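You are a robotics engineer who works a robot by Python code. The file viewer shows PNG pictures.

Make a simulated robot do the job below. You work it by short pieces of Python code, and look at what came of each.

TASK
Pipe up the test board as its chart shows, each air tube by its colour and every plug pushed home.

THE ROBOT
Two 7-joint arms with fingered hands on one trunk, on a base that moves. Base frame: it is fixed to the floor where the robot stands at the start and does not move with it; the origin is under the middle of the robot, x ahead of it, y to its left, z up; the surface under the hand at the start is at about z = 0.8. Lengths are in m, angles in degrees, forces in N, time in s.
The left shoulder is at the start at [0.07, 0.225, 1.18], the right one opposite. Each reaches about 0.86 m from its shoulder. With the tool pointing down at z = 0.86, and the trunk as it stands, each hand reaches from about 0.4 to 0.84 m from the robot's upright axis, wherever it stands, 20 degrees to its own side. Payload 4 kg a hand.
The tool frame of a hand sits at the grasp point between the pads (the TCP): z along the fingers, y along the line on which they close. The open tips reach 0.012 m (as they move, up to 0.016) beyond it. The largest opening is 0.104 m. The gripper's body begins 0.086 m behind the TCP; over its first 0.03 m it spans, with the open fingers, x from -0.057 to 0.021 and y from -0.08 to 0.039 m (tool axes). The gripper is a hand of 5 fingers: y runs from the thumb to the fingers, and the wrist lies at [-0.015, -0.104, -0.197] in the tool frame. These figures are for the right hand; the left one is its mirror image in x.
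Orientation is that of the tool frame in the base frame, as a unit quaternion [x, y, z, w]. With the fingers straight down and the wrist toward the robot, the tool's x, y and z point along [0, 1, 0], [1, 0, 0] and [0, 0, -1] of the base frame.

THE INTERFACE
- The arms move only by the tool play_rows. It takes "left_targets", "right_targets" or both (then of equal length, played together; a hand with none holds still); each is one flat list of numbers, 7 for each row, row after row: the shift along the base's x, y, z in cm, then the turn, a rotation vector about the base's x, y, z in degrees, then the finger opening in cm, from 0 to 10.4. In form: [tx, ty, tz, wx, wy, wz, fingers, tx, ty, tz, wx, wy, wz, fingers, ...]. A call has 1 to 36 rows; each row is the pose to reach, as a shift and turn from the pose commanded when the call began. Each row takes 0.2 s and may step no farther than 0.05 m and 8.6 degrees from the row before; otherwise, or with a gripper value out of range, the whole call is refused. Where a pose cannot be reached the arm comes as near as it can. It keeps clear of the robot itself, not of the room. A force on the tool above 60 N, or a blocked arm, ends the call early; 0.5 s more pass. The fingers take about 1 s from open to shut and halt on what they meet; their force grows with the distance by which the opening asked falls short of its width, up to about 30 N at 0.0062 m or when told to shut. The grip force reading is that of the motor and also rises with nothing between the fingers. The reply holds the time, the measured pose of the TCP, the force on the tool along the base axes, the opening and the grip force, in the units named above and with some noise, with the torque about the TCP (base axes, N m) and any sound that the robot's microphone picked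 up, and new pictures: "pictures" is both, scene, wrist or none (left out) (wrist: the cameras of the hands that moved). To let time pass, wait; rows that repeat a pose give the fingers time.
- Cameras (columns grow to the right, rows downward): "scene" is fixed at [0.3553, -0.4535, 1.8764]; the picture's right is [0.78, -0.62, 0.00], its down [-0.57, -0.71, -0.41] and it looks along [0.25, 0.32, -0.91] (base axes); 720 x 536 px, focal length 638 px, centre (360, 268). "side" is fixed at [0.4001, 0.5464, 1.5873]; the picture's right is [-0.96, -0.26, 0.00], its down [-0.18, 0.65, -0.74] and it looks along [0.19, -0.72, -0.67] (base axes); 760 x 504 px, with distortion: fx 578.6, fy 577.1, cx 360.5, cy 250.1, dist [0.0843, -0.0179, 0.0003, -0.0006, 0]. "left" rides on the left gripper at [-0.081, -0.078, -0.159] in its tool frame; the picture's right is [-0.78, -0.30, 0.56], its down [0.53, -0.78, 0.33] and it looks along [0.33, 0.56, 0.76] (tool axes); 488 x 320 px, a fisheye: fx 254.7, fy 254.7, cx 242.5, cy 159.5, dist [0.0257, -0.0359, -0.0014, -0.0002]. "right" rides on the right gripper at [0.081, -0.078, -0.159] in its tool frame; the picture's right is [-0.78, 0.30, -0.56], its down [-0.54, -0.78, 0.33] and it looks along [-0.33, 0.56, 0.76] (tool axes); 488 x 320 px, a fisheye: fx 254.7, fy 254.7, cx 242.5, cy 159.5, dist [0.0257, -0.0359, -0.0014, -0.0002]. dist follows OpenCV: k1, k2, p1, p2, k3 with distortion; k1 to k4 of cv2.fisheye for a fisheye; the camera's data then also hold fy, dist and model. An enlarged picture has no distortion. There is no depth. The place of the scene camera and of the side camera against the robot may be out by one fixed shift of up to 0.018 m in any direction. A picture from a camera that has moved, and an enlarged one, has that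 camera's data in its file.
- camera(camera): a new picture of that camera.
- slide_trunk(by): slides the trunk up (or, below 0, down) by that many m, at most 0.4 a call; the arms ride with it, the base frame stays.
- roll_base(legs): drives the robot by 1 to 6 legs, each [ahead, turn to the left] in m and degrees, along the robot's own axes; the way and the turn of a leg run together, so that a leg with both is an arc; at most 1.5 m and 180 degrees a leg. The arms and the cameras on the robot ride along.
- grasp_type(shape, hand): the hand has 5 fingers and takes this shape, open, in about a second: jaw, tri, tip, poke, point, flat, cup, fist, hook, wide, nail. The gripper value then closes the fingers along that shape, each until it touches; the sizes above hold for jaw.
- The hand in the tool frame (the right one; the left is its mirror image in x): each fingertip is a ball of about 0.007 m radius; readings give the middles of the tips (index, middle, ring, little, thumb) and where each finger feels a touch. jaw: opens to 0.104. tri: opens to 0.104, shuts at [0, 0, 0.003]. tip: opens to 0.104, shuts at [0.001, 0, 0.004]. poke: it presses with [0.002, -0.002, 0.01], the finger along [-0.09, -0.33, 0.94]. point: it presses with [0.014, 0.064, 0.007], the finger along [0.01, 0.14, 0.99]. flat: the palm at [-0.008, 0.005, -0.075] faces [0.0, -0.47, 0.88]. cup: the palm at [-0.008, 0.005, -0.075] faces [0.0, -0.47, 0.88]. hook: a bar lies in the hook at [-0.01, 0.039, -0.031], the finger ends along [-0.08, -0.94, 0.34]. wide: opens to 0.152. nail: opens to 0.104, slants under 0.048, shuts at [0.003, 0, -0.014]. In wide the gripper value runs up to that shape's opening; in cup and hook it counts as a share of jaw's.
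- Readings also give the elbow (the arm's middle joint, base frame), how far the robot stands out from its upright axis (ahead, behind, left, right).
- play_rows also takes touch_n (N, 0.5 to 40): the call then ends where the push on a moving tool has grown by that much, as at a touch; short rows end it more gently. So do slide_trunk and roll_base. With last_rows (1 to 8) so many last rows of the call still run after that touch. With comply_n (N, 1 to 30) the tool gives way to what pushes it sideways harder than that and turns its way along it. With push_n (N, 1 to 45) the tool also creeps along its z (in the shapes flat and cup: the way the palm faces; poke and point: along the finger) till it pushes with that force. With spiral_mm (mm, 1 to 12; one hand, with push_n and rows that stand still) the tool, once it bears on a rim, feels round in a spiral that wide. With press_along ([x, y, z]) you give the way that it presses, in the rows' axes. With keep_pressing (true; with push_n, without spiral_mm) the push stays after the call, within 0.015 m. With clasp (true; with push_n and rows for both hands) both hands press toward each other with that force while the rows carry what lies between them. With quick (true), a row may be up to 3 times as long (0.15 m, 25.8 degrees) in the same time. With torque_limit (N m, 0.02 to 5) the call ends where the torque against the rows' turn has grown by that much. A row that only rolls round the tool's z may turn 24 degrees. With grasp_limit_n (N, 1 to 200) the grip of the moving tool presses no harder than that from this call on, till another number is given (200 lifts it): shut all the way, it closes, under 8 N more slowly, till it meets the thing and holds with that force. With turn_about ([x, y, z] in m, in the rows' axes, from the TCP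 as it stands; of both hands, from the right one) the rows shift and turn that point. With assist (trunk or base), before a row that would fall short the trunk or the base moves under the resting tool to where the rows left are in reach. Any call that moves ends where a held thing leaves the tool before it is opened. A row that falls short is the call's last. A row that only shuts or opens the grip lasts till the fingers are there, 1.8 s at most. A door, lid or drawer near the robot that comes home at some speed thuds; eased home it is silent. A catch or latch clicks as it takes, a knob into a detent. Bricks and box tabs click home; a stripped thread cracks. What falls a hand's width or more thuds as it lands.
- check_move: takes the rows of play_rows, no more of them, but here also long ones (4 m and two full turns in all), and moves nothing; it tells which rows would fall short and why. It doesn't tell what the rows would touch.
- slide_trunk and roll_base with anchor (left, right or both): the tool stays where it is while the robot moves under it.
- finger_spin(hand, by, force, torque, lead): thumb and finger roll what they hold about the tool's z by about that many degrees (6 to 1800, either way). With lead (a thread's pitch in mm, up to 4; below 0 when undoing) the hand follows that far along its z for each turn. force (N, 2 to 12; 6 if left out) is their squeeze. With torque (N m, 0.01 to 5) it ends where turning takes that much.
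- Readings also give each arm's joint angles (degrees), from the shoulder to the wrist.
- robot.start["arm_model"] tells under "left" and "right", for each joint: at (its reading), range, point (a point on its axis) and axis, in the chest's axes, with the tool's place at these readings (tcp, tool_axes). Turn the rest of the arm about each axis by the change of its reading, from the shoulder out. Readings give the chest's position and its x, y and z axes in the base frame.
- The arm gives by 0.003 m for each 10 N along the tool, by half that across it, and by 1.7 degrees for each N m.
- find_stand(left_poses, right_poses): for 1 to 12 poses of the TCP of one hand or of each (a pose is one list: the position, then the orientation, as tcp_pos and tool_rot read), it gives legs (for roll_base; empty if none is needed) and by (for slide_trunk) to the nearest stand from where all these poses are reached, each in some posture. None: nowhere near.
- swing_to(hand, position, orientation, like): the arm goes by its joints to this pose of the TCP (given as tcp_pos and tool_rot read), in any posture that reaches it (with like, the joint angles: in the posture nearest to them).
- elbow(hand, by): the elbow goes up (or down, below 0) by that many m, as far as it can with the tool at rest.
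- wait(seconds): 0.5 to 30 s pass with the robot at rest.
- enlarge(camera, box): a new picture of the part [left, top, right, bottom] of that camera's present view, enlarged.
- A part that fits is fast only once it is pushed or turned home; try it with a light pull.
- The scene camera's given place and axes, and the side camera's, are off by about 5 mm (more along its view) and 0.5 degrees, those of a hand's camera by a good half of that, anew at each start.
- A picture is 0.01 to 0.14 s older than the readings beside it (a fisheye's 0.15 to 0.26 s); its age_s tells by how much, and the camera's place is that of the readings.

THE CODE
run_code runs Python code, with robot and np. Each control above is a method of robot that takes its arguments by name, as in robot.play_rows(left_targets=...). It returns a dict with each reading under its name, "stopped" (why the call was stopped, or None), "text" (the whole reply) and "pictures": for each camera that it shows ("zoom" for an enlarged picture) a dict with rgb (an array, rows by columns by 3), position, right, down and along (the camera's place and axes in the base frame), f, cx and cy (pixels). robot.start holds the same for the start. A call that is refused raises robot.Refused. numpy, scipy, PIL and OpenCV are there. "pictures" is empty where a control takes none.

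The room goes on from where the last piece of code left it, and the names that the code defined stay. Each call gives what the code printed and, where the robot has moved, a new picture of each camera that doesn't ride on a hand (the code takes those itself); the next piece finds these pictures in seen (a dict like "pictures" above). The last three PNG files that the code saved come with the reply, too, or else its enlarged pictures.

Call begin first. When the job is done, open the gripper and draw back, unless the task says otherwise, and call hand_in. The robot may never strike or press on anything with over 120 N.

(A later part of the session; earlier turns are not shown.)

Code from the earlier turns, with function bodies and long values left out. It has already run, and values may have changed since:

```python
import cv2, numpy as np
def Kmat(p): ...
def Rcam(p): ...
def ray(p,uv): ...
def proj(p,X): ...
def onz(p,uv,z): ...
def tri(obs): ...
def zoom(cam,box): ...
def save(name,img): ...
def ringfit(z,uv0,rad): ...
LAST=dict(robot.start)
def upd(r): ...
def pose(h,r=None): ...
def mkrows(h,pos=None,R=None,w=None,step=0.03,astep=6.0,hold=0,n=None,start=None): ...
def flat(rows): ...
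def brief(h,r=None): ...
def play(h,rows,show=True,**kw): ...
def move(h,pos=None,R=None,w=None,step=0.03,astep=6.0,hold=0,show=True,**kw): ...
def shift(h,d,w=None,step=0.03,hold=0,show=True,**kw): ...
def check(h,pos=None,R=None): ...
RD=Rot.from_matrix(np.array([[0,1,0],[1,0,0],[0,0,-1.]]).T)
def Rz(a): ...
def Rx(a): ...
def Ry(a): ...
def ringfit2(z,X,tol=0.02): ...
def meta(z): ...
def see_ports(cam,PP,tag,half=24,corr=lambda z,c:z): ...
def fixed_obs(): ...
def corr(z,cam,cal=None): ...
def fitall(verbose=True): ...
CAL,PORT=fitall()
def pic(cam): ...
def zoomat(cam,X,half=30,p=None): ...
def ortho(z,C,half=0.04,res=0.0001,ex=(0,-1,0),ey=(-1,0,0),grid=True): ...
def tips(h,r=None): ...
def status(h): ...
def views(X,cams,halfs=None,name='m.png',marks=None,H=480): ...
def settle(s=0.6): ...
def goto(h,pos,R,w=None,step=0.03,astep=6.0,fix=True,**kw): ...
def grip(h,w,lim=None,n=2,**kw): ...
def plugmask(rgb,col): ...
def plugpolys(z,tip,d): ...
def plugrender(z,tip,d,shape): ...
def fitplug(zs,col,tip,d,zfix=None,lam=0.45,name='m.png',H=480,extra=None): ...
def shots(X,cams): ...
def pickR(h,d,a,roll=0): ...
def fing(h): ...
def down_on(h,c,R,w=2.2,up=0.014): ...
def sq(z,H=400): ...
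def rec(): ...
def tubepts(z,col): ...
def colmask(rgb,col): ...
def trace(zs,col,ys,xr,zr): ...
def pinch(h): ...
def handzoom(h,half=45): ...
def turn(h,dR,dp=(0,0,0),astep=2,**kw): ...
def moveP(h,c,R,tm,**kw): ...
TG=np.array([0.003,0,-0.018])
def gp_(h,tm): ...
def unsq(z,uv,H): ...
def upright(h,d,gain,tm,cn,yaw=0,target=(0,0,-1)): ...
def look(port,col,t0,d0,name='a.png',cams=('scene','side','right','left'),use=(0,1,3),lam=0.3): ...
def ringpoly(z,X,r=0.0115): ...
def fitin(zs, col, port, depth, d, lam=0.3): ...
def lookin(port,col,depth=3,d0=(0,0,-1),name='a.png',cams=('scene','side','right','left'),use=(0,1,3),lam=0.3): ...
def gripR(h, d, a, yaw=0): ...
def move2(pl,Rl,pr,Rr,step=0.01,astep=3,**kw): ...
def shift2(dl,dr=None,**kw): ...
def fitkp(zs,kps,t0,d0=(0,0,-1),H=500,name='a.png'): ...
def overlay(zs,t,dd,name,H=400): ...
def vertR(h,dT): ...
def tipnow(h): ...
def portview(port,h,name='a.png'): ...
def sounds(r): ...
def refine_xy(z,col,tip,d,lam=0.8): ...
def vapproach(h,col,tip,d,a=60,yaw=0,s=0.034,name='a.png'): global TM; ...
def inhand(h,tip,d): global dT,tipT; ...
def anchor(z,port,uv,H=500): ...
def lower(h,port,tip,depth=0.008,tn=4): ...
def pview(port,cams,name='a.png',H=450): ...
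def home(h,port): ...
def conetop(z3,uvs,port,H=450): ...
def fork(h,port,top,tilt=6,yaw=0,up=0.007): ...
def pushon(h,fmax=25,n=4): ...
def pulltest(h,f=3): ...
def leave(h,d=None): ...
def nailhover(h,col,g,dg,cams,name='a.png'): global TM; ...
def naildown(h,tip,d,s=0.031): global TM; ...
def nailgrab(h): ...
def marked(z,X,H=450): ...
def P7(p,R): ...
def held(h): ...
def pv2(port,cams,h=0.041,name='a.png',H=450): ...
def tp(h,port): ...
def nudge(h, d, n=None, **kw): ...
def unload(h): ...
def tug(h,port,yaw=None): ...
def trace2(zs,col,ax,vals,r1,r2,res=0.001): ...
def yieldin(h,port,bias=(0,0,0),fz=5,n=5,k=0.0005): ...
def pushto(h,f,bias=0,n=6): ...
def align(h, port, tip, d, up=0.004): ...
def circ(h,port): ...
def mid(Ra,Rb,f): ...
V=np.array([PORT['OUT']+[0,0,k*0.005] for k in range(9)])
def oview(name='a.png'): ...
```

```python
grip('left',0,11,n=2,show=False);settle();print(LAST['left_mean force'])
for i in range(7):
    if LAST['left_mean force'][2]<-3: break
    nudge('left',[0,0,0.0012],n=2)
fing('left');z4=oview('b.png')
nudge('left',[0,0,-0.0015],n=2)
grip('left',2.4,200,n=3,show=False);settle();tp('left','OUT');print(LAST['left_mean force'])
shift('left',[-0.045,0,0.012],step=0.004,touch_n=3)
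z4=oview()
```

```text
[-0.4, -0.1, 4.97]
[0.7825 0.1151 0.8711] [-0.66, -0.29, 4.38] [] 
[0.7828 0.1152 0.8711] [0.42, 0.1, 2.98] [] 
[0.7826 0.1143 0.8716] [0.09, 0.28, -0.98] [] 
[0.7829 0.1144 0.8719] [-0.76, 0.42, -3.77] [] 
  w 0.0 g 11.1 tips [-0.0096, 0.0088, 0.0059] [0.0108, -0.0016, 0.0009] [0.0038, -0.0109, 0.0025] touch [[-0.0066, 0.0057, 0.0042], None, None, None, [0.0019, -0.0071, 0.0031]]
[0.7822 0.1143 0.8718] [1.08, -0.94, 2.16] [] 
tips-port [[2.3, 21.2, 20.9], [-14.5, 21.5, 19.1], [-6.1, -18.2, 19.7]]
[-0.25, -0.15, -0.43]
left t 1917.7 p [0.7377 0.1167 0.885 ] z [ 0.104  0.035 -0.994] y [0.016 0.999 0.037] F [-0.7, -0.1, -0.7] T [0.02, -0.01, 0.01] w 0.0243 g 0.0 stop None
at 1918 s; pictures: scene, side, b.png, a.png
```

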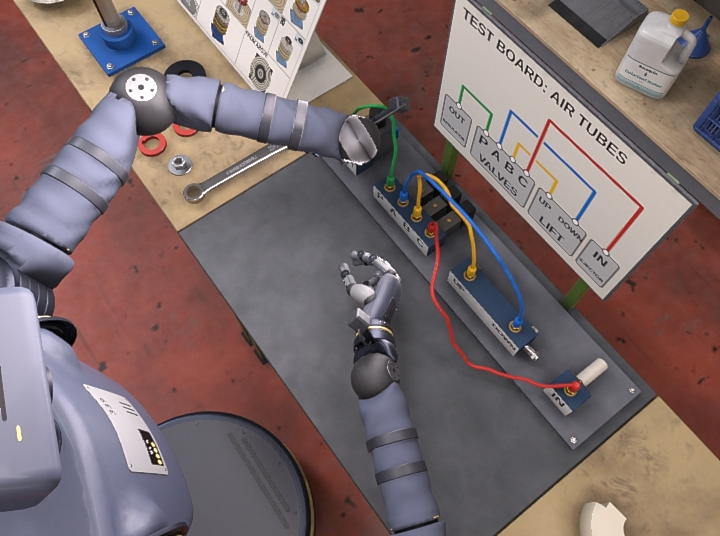

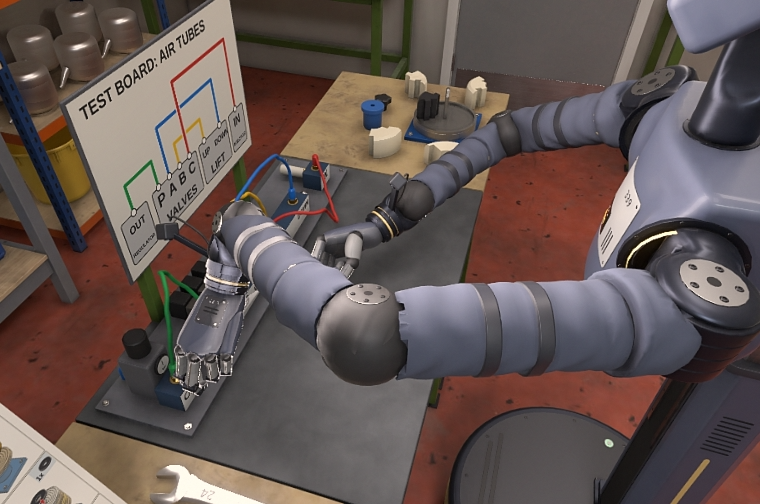

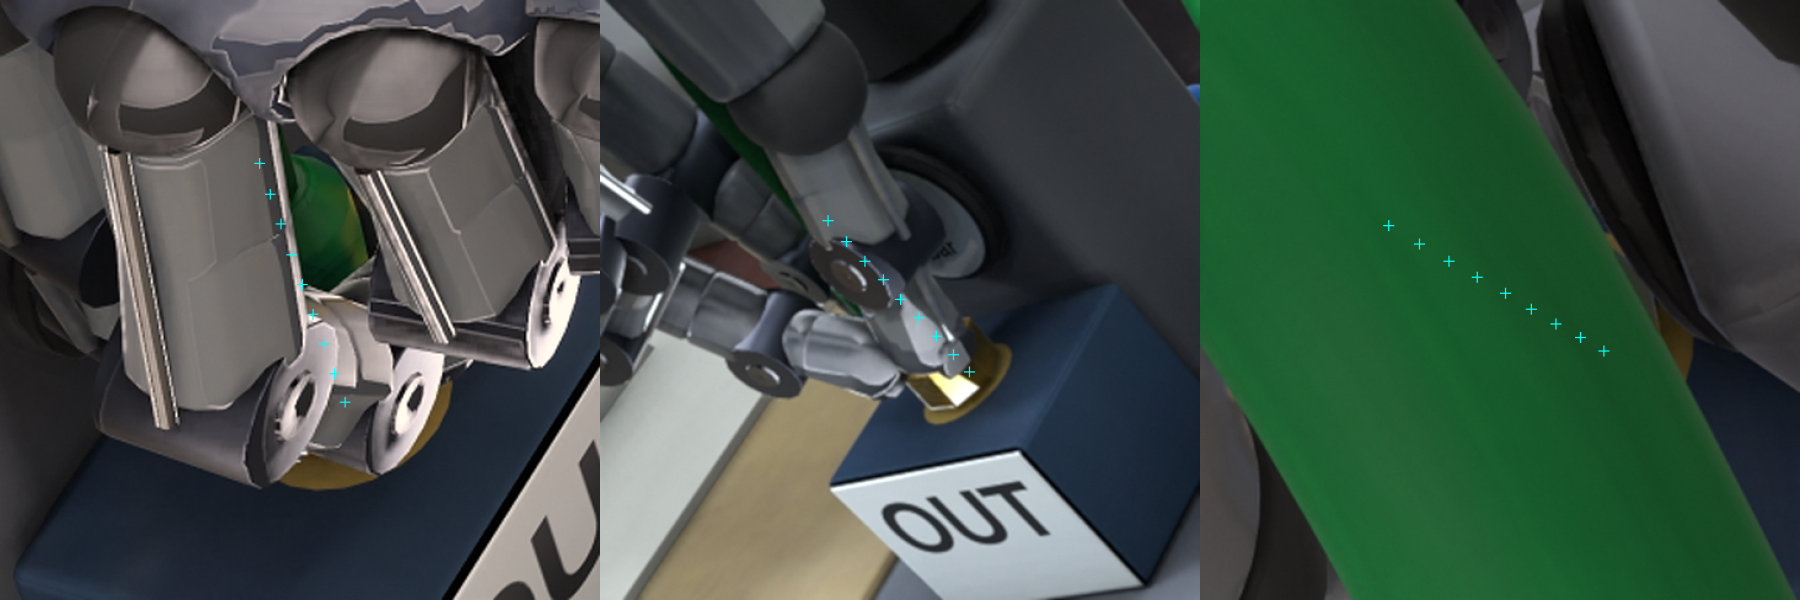

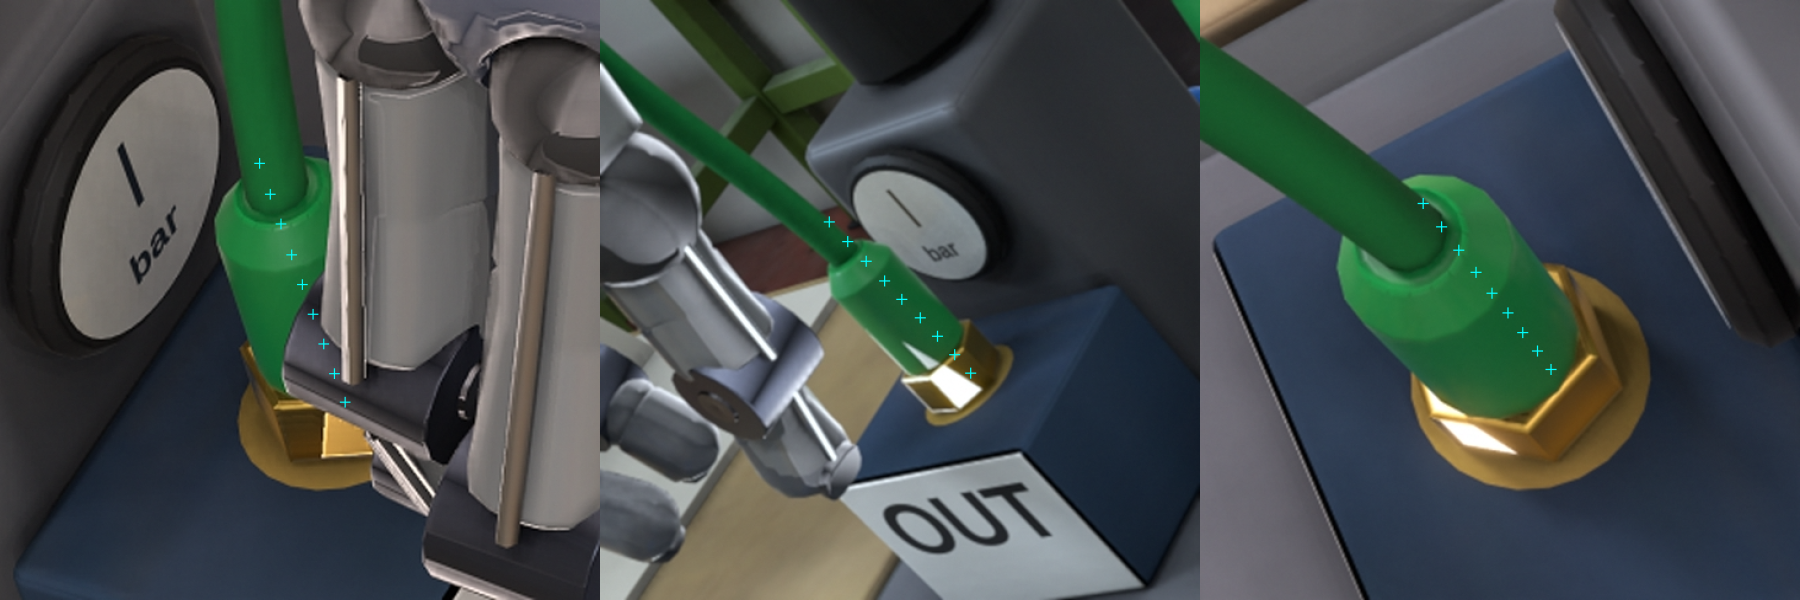

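```python
shift('left',[-0.07,0.01,0.06],step=0.012,show=False)
shift('right',[-0.02,-0.04,0.09],step=0.012,show=False)
goto('right',np.array([0.50,-0.45,1.05]),Rx(15)*RD,w=8,step=0.025,astep=5,fix=False)
goto('left',np.array([0.50,0.14,1.03]),Rz(20)*Rx(-10)*RD,w=8,step=0.02,astep=5,fix=False)
r=settle(5);print(sounds(r))
rows=[]
for cam,hf in (('side',20),('scene',17)):
    t=[]
    for k in ['OUT','P','A','B','C','UP','DOWN','IN']:
        z=zoomat(cam,PORT[k]+[0,0,0.016],hf if cam=='scene' else int(np.clip(16/np.linalg.norm(PORT[k]-np.array([0.4,0.546,1.587])),10,20)))
        im=np.ascontiguousarray(marked(z,PORT[k]+[0,0,0.034],400));cv2.putText(im,k,(8,30),0,1,(255,255,255),2);t.append(im)
    save(cam+'.png',np.vstack([np.hstack(t[:4]),np.hstack(t[4:])]))
save('all.png',sq(zoomat('scene',[0.80,-0.17,0.92],200),900))
```

```text
right t 1926.0 p [ 0.5003 -0.4483  1.0505] z [-0.002  0.265 -0.964] y [ 1.     0.003 -0.001] F [0.2, 0.7, -0.2] T [0.0, -0.01, 0.01] w 0.0829 g 0.1 stop None
left t 1929.7 p [0.5006 0.1397 1.0308] z [ 0.058 -0.161 -0.985] y [ 0.938  0.348 -0.002] F [0.5, 0.4, 0.0] T [0.0, 0.0, -0.02] w 0.0802 g 0.0 stop None
[]
at 1935 s; pictures: scene, side, side.png, scene.png, all.png
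```

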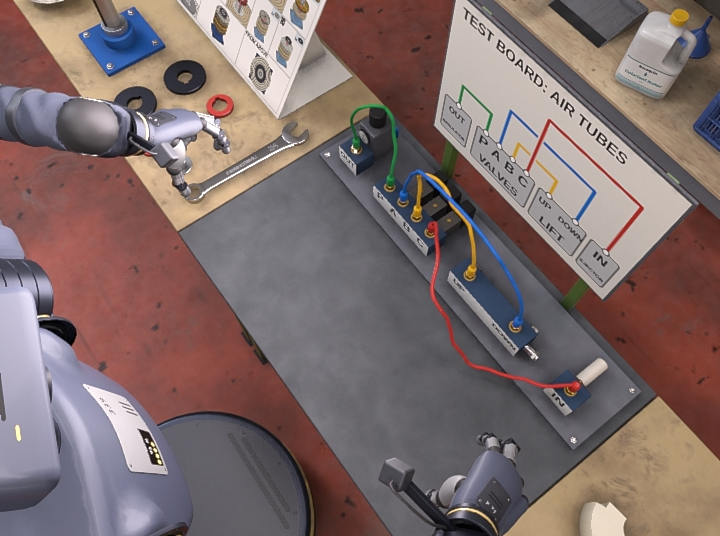

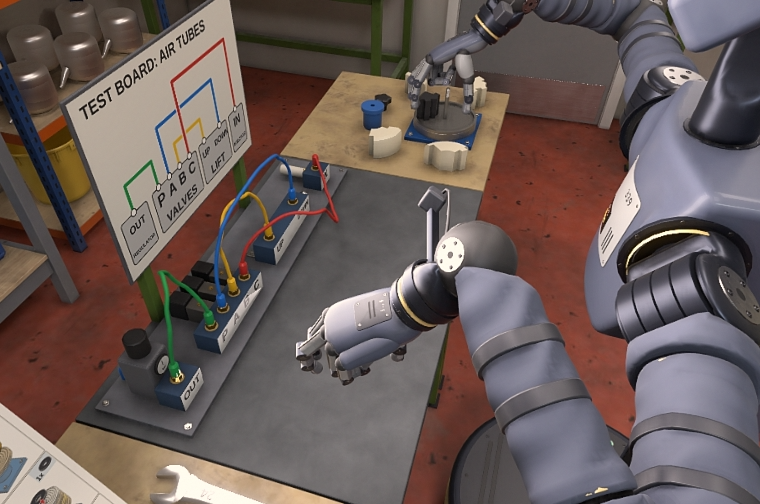

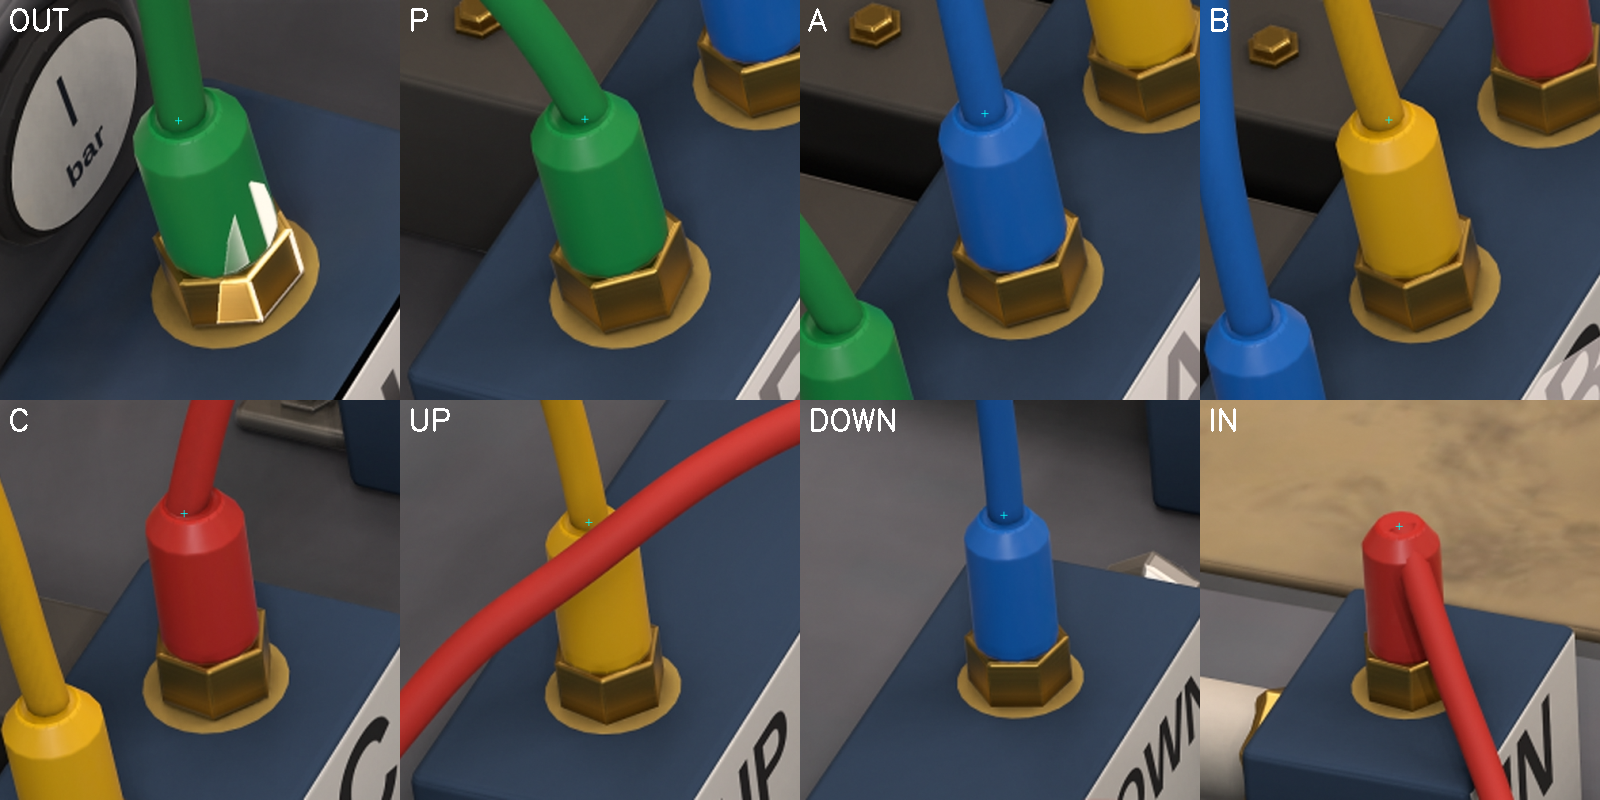

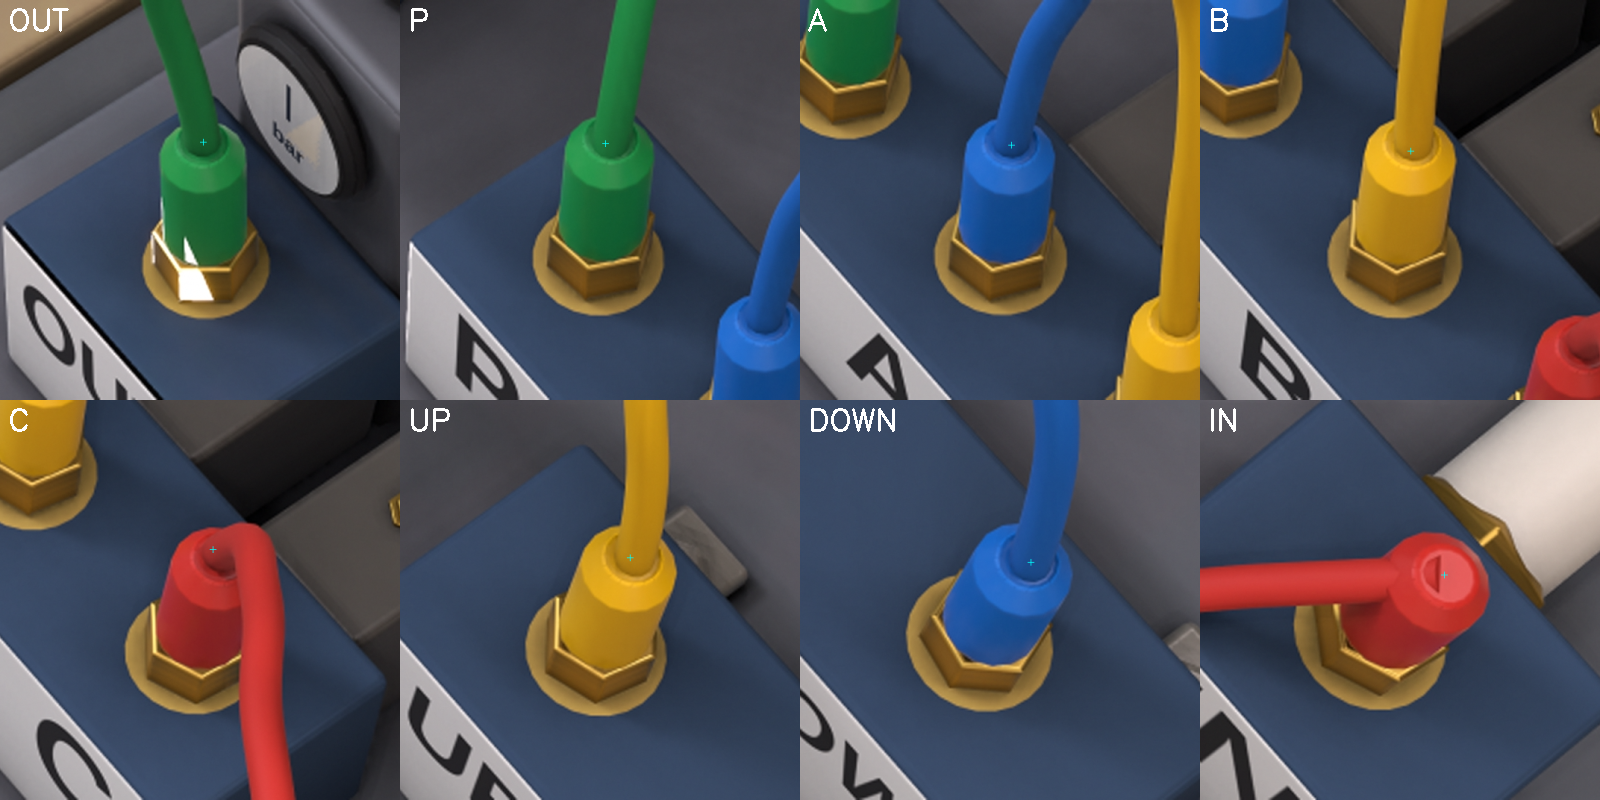

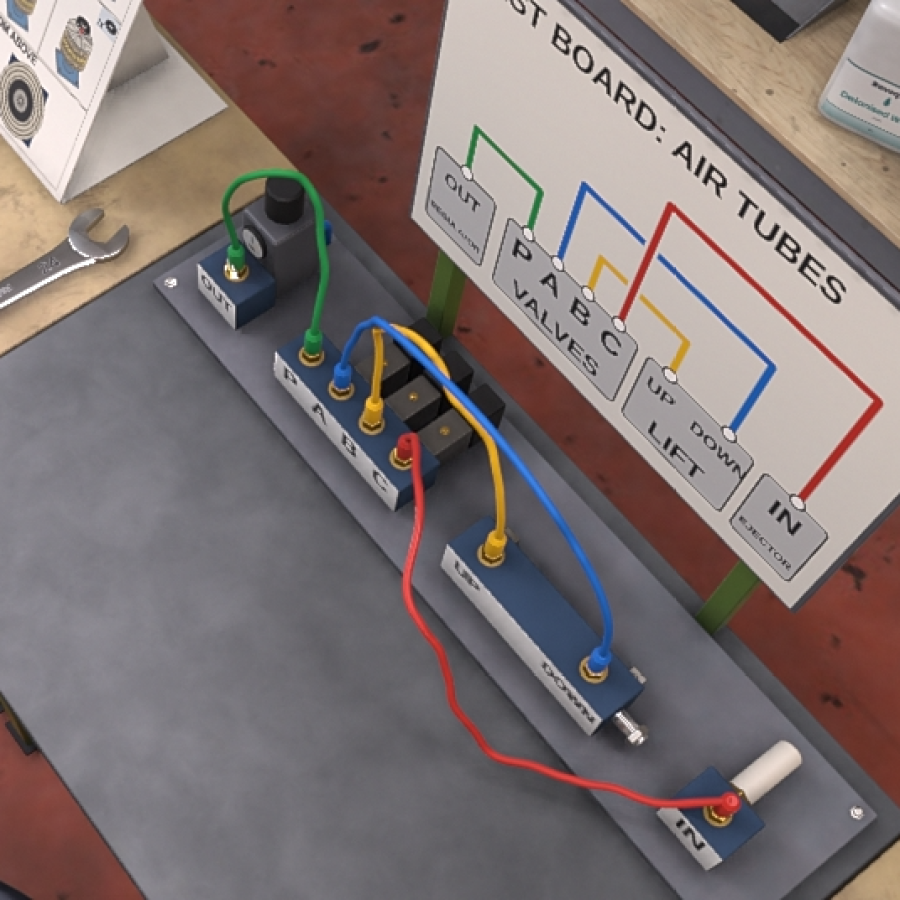

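```python
goto('right',np.array([0.64,-0.36,1.0]),Rx(10)*RD,w=3.5,step=0.02,fix=False)
X=np.array([0.72,-0.29,0.87])
zs=[zoomat('scene',X,125),zoomat('side',X,70),zoomat('right',X,150),zoomat('left',X,60)]
T=trace2(zs,'red',1,np.arange(-0.12,-0.47,-0.02),(0.65,0.79),(0.80,0.97))
P_=np.vstack([PORT['C']+[0,0,0.034],T[:,:3],PORT['IN']+[0,0,0.034]])
s=np.r_[0,np.cumsum(np.linalg.norm(np.diff(P_,axis=0),axis=1))]
print(np.c_[T,s[1:-1]].round(3),s[-1],PORT['IN'])
save('a.png',np.hstack([marked(z,T[:,:3],450) for z in zs]))
```

```text
right t 1937.7 p [ 0.6396 -0.3611  0.9991] z [-0.001  0.168 -0.986] y [ 1.    -0.001 -0.002] F [0.2, 0.3, -0.6] T [0.03, -0.02, 0.01] w 0.0344 g 0.2 stop None
[[ 0.783 -0.12   0.868 11.976  4.     0.018]
 [ 0.754 -0.14   0.933 11.898  4.     0.092]
 [ 0.735 -0.16   0.945 11.249  4.     0.122]
 [ 0.72  -0.18   0.95  11.342  4.     0.147]
 [ 0.698 -0.2    0.945 11.27   4.     0.178]
 [ 0.674 -0.22   0.935 11.177  4.     0.21 ]
 [ 0.667 -0.24   0.928 10.457  4.     0.233]
 [ 0.67  -0.26   0.912 10.805  4.     0.258]
 [ 0.667 -0.28   0.884  9.706  4.     0.293]
 [ 0.665 -0.3    0.857  9.058  4.     0.327]
 [ 0.671 -0.32   0.838  5.355  4.     0.355]
 [ 0.676 -0.34   0.824  8.647  3.     0.38 ]
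 [ 0.69  -0.36   0.81   5.897  3.     0.408]
 [ 0.699 -0.38   0.831  5.828  2.     0.438]
 [ 0.712 -0.4    0.836  5.918  2.     0.463]
 [ 0.724 -0.42   0.839  5.92   2.     0.486]
 [ 0.735 -0.44   0.848  9.     3.     0.511]
 [ 0.754 -0.46   0.872  5.946  3.     0.547]] 0.565549077173948 [ 0.7625 -0.4713  0.8494]
at 1938 s; pictures: scene, side, a.png
```

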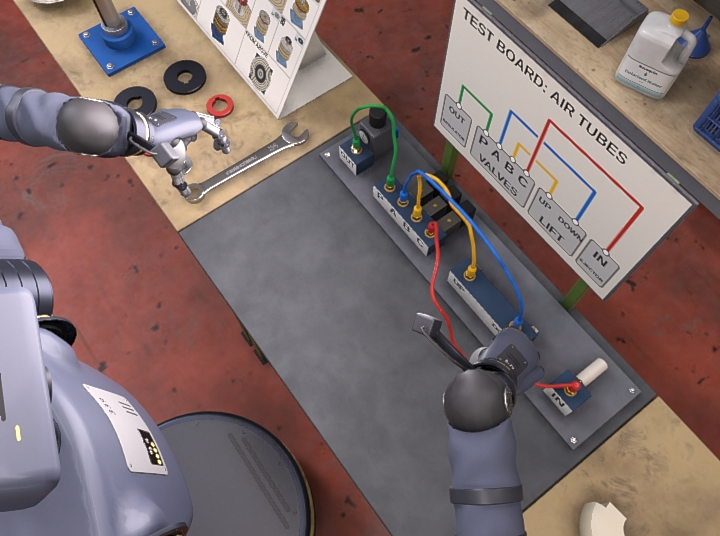

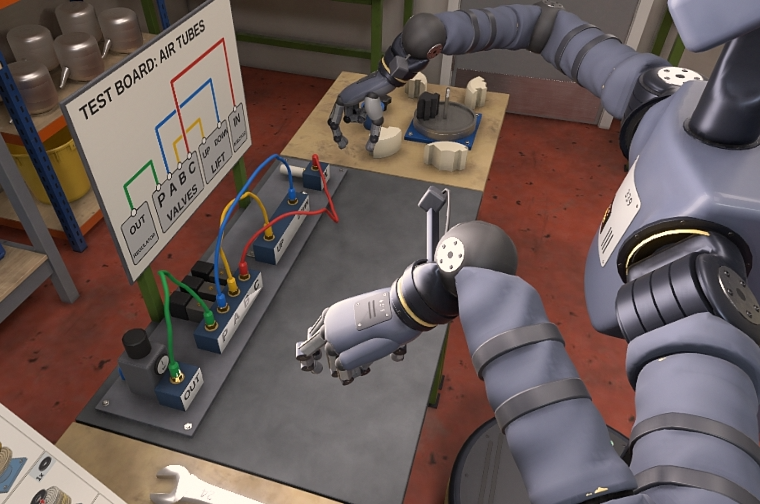

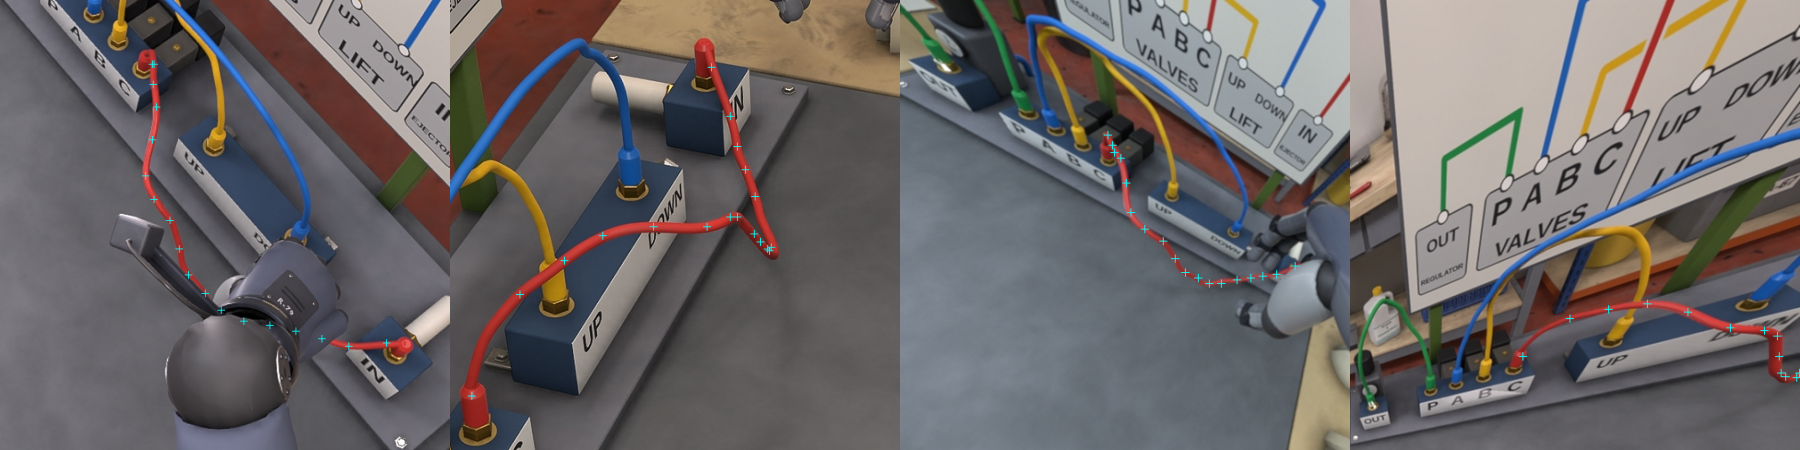

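```python
c=np.array([0.668,-0.272,0.895]);Rr=Rx(42)*RD
pr=c-Rr.apply(TG)
print(check('right',pr,Rr).split('\n')[0][:200])
goto('right',pr-Rr.apply([0,0,0.06]),Rr,w=3.2,step=0.01,astep=3,fix=False)
goto('right',pr,Rr,step=0.004,touch_n=3)
zs=shots(c,['scene','side','right'])
save('a.png',np.hstack([marked(z,gp_('right',TG),450) for z in zs]))
```

```text
every row is in reach
right t 1941.0 p [ 0.6684 -0.3022  0.9244] z [ 0.005  0.666 -0.746] y [ 1.    -0.001  0.006] F [-0.7, -0.5, -0.8] T [0.02, -0.01, 0.02] w 0.0321 g 0.0 stop None
right t 1946.3 p [ 0.6685 -0.2616  0.8815] z [ 0.002  0.672 -0.741] y [ 1.    -0.002  0.001] F [0.5, 0.7, -0.9] T [0.01, -0.01, -0.01] w 0.0321 g 0.0 stop None
at 1946 s; pictures: scene, side, a.png
```

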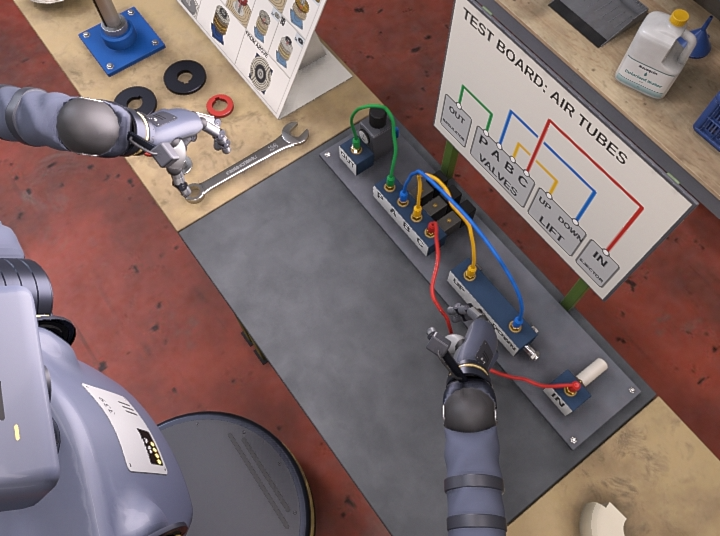

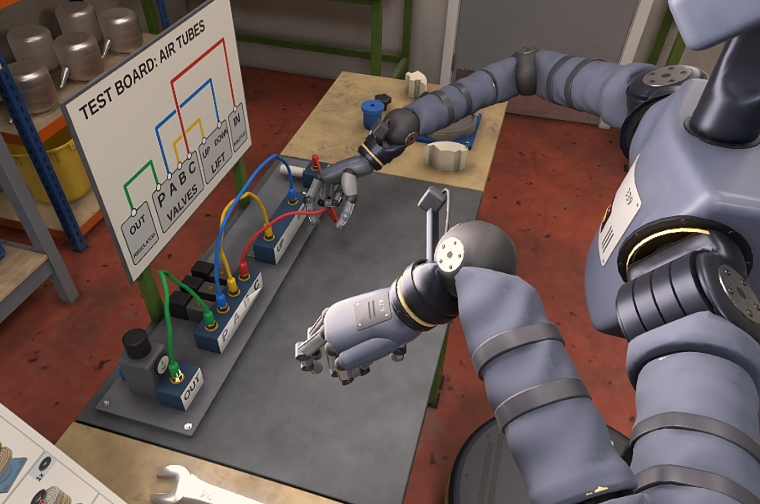

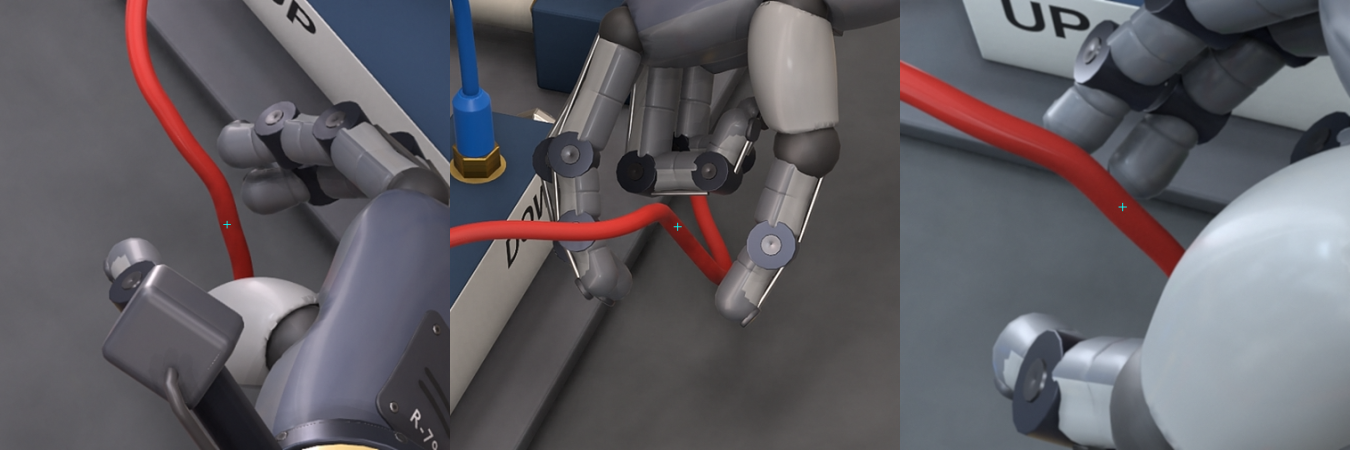

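```python
grip('right',0,7,n=3,show=False);settle()
for P_,tl in (([0.665,-0.275,0.96],30),([0.695,-0.28,1.015],15),([0.735,-0.283,1.04],5)):
    R=Rx(tl)*RD
    r=goto('right',np.array(P_)-R.apply(TG),R,step=0.004,astep=1.5,fix=False,touch_n=2.5)
    if r['stopped']: break
settle(1);print(LAST['right_mean force'])
X=np.array([0.75,-0.29,0.95])
save('a.png',np.hstack([sq(zoomat('scene',X,135),600),sq(zoomat('side',X,90),600),sq(zoomat('left',X,70),600)]))
```

```text
right t 1953.2 p [ 0.6661 -0.2693  0.9412] z [-0.004  0.501 -0.865] y [ 1.     0.002 -0.004] F [0.1, 0.3, 0.6] T [0.01, -0.03, 0.0] w 0.0 g 6.7 stop None
right t 1957.4 p [ 0.6948 -0.2767  0.998 ] z [ 0.     0.258 -0.966] y [ 1.    -0.003 -0.   ] F [-0.3, 0.6, -0.9] T [0.0, 0.04, -0.03] w 0.0 g 7.5 stop None
right t 1960.8 p [ 0.7348 -0.2847  1.022 ] z [ 0.001  0.083 -0.997] y [1.    0.004 0.002] F [0.0, 1.2, -0.7] T [-0.01, -0.02, -0.02] w 0.0 g 6.9 stop None
[-0.02, 0.79, -0.94]
at 1962 s; pictures: scene, side, a.png
```

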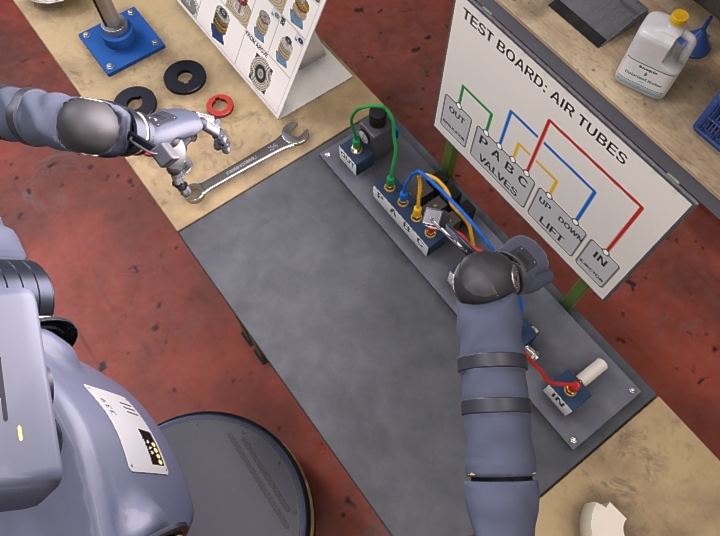

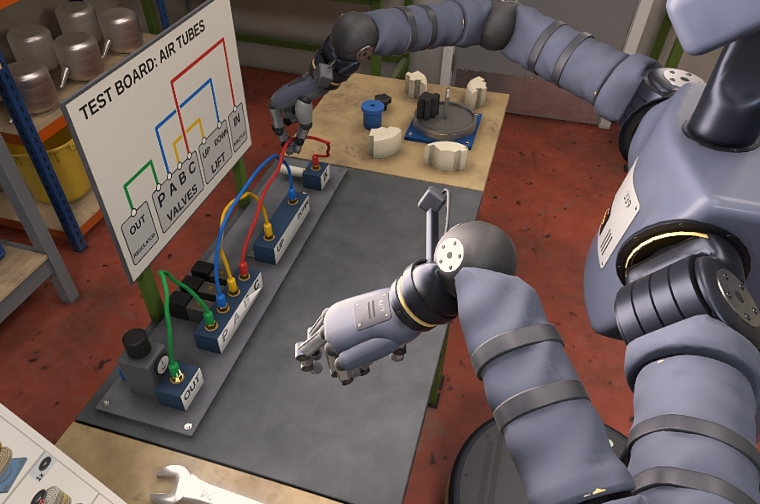

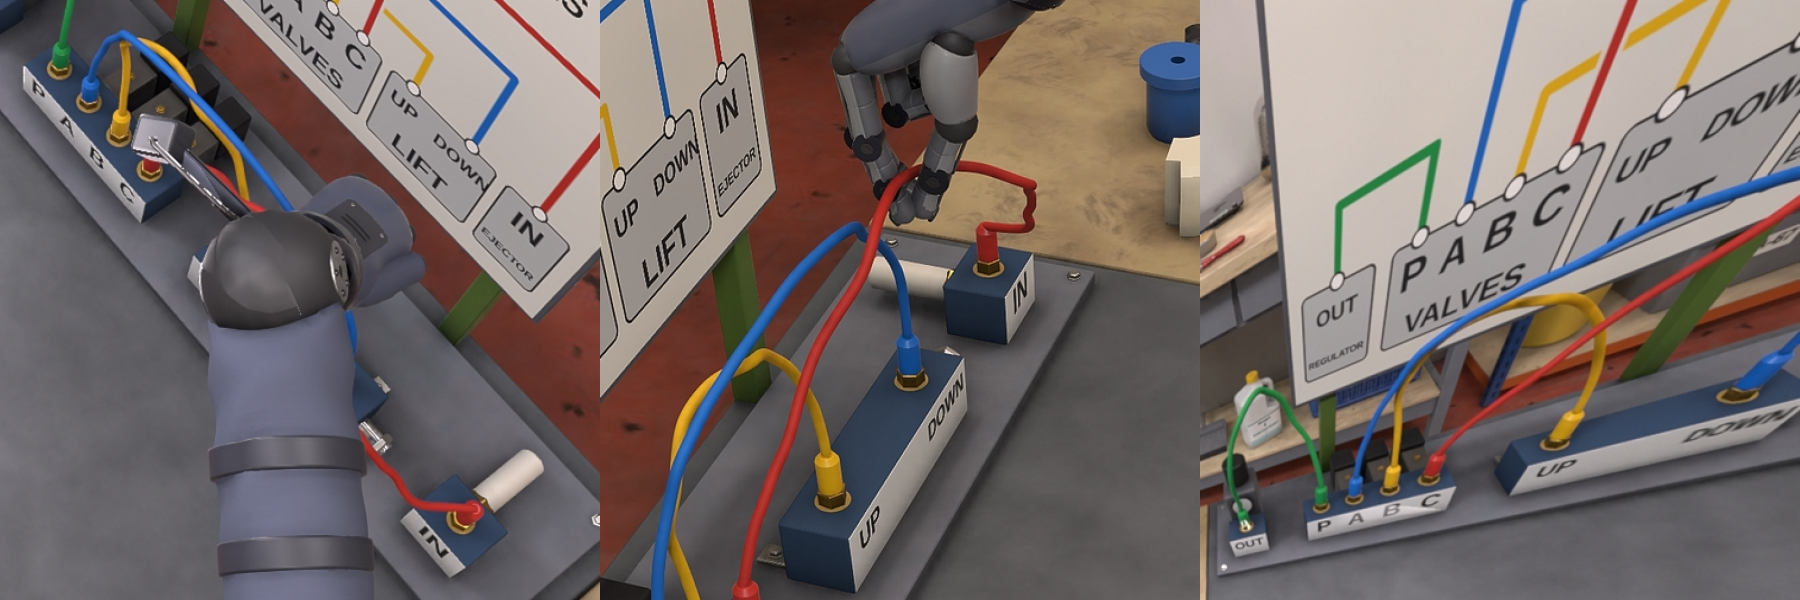

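```python
R=Rx(0)*RD
r=goto('right',np.array([0.742,-0.258,1.056])-R.apply(TG),R,step=0.003,astep=1.5,fix=False,touch_n=2.5)
settle(1);print(LAST['right_mean force'])
save('a.png',np.hstack([sq(zoomat('scene',X,135),600),sq(zoomat('side',X,90),600),sq(zoomat('side',PORT['IN']+[0,0,0.05],30),600)]))
```

```text
right t 1964.8 p [ 0.7406 -0.2616  1.0374] z [-0.003  0.006 -1.   ] y [ 1.     0.003 -0.003] F [0.5, -0.1, 0.2] T [-0.01, -0.04, 0.03] w 0.0 g 7.0 stop None
[0.34, -0.14, -0.64]
at 1966 s; pictures: scene, side, a.png
```

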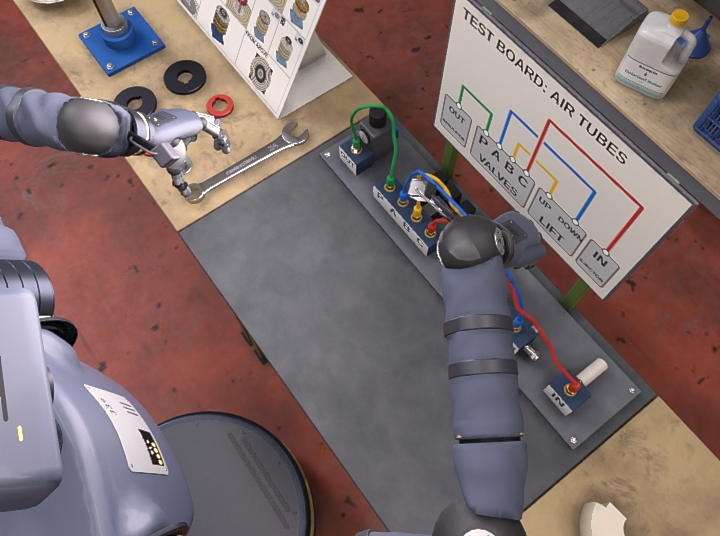

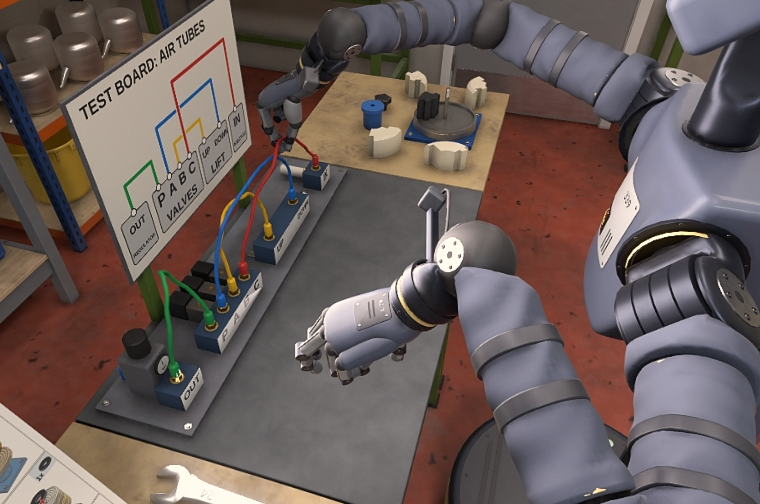

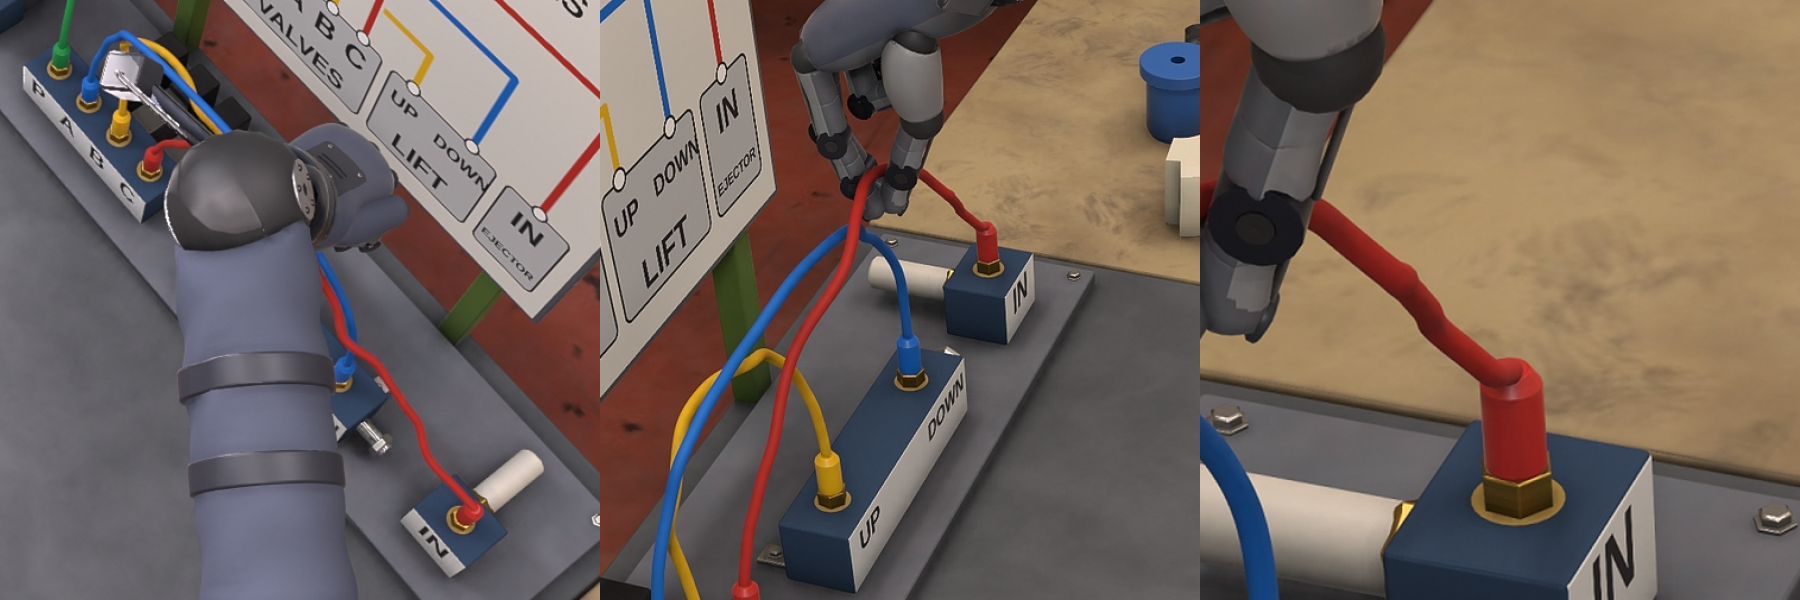

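```python
r=goto('right',np.array([0.772,-0.265,1.053])-R.apply(TG),R,step=0.003,astep=1.5,fix=False,touch_n=2.5)
settle(1);print(LAST['right_mean force'])
grip('right',1.6,200,n=4,show=False);r=settle(3);print(sounds(r),LAST['right_mean force'])
save('a.png',np.hstack([sq(zoomat('scene',X,135),600),sq(zoomat('side',X,90),600),sq(zoomat('right',gp_('right',TG),120),600)]))
```

```text
right t 1969.0 p [ 0.7731 -0.2641  1.036 ] z [-0.003 -0.006 -1.   ] y [ 1.     0.003 -0.003] F [-0.8, 0.4, 0.0] T [0.01, 0.01, -0.01] w 0.0 g 7.1 stop None
[-0.04, 0.11, -0.27]
[] [0.04, 0.02, -0.03]
at 1975 s; pictures: scene, side, a.png
```

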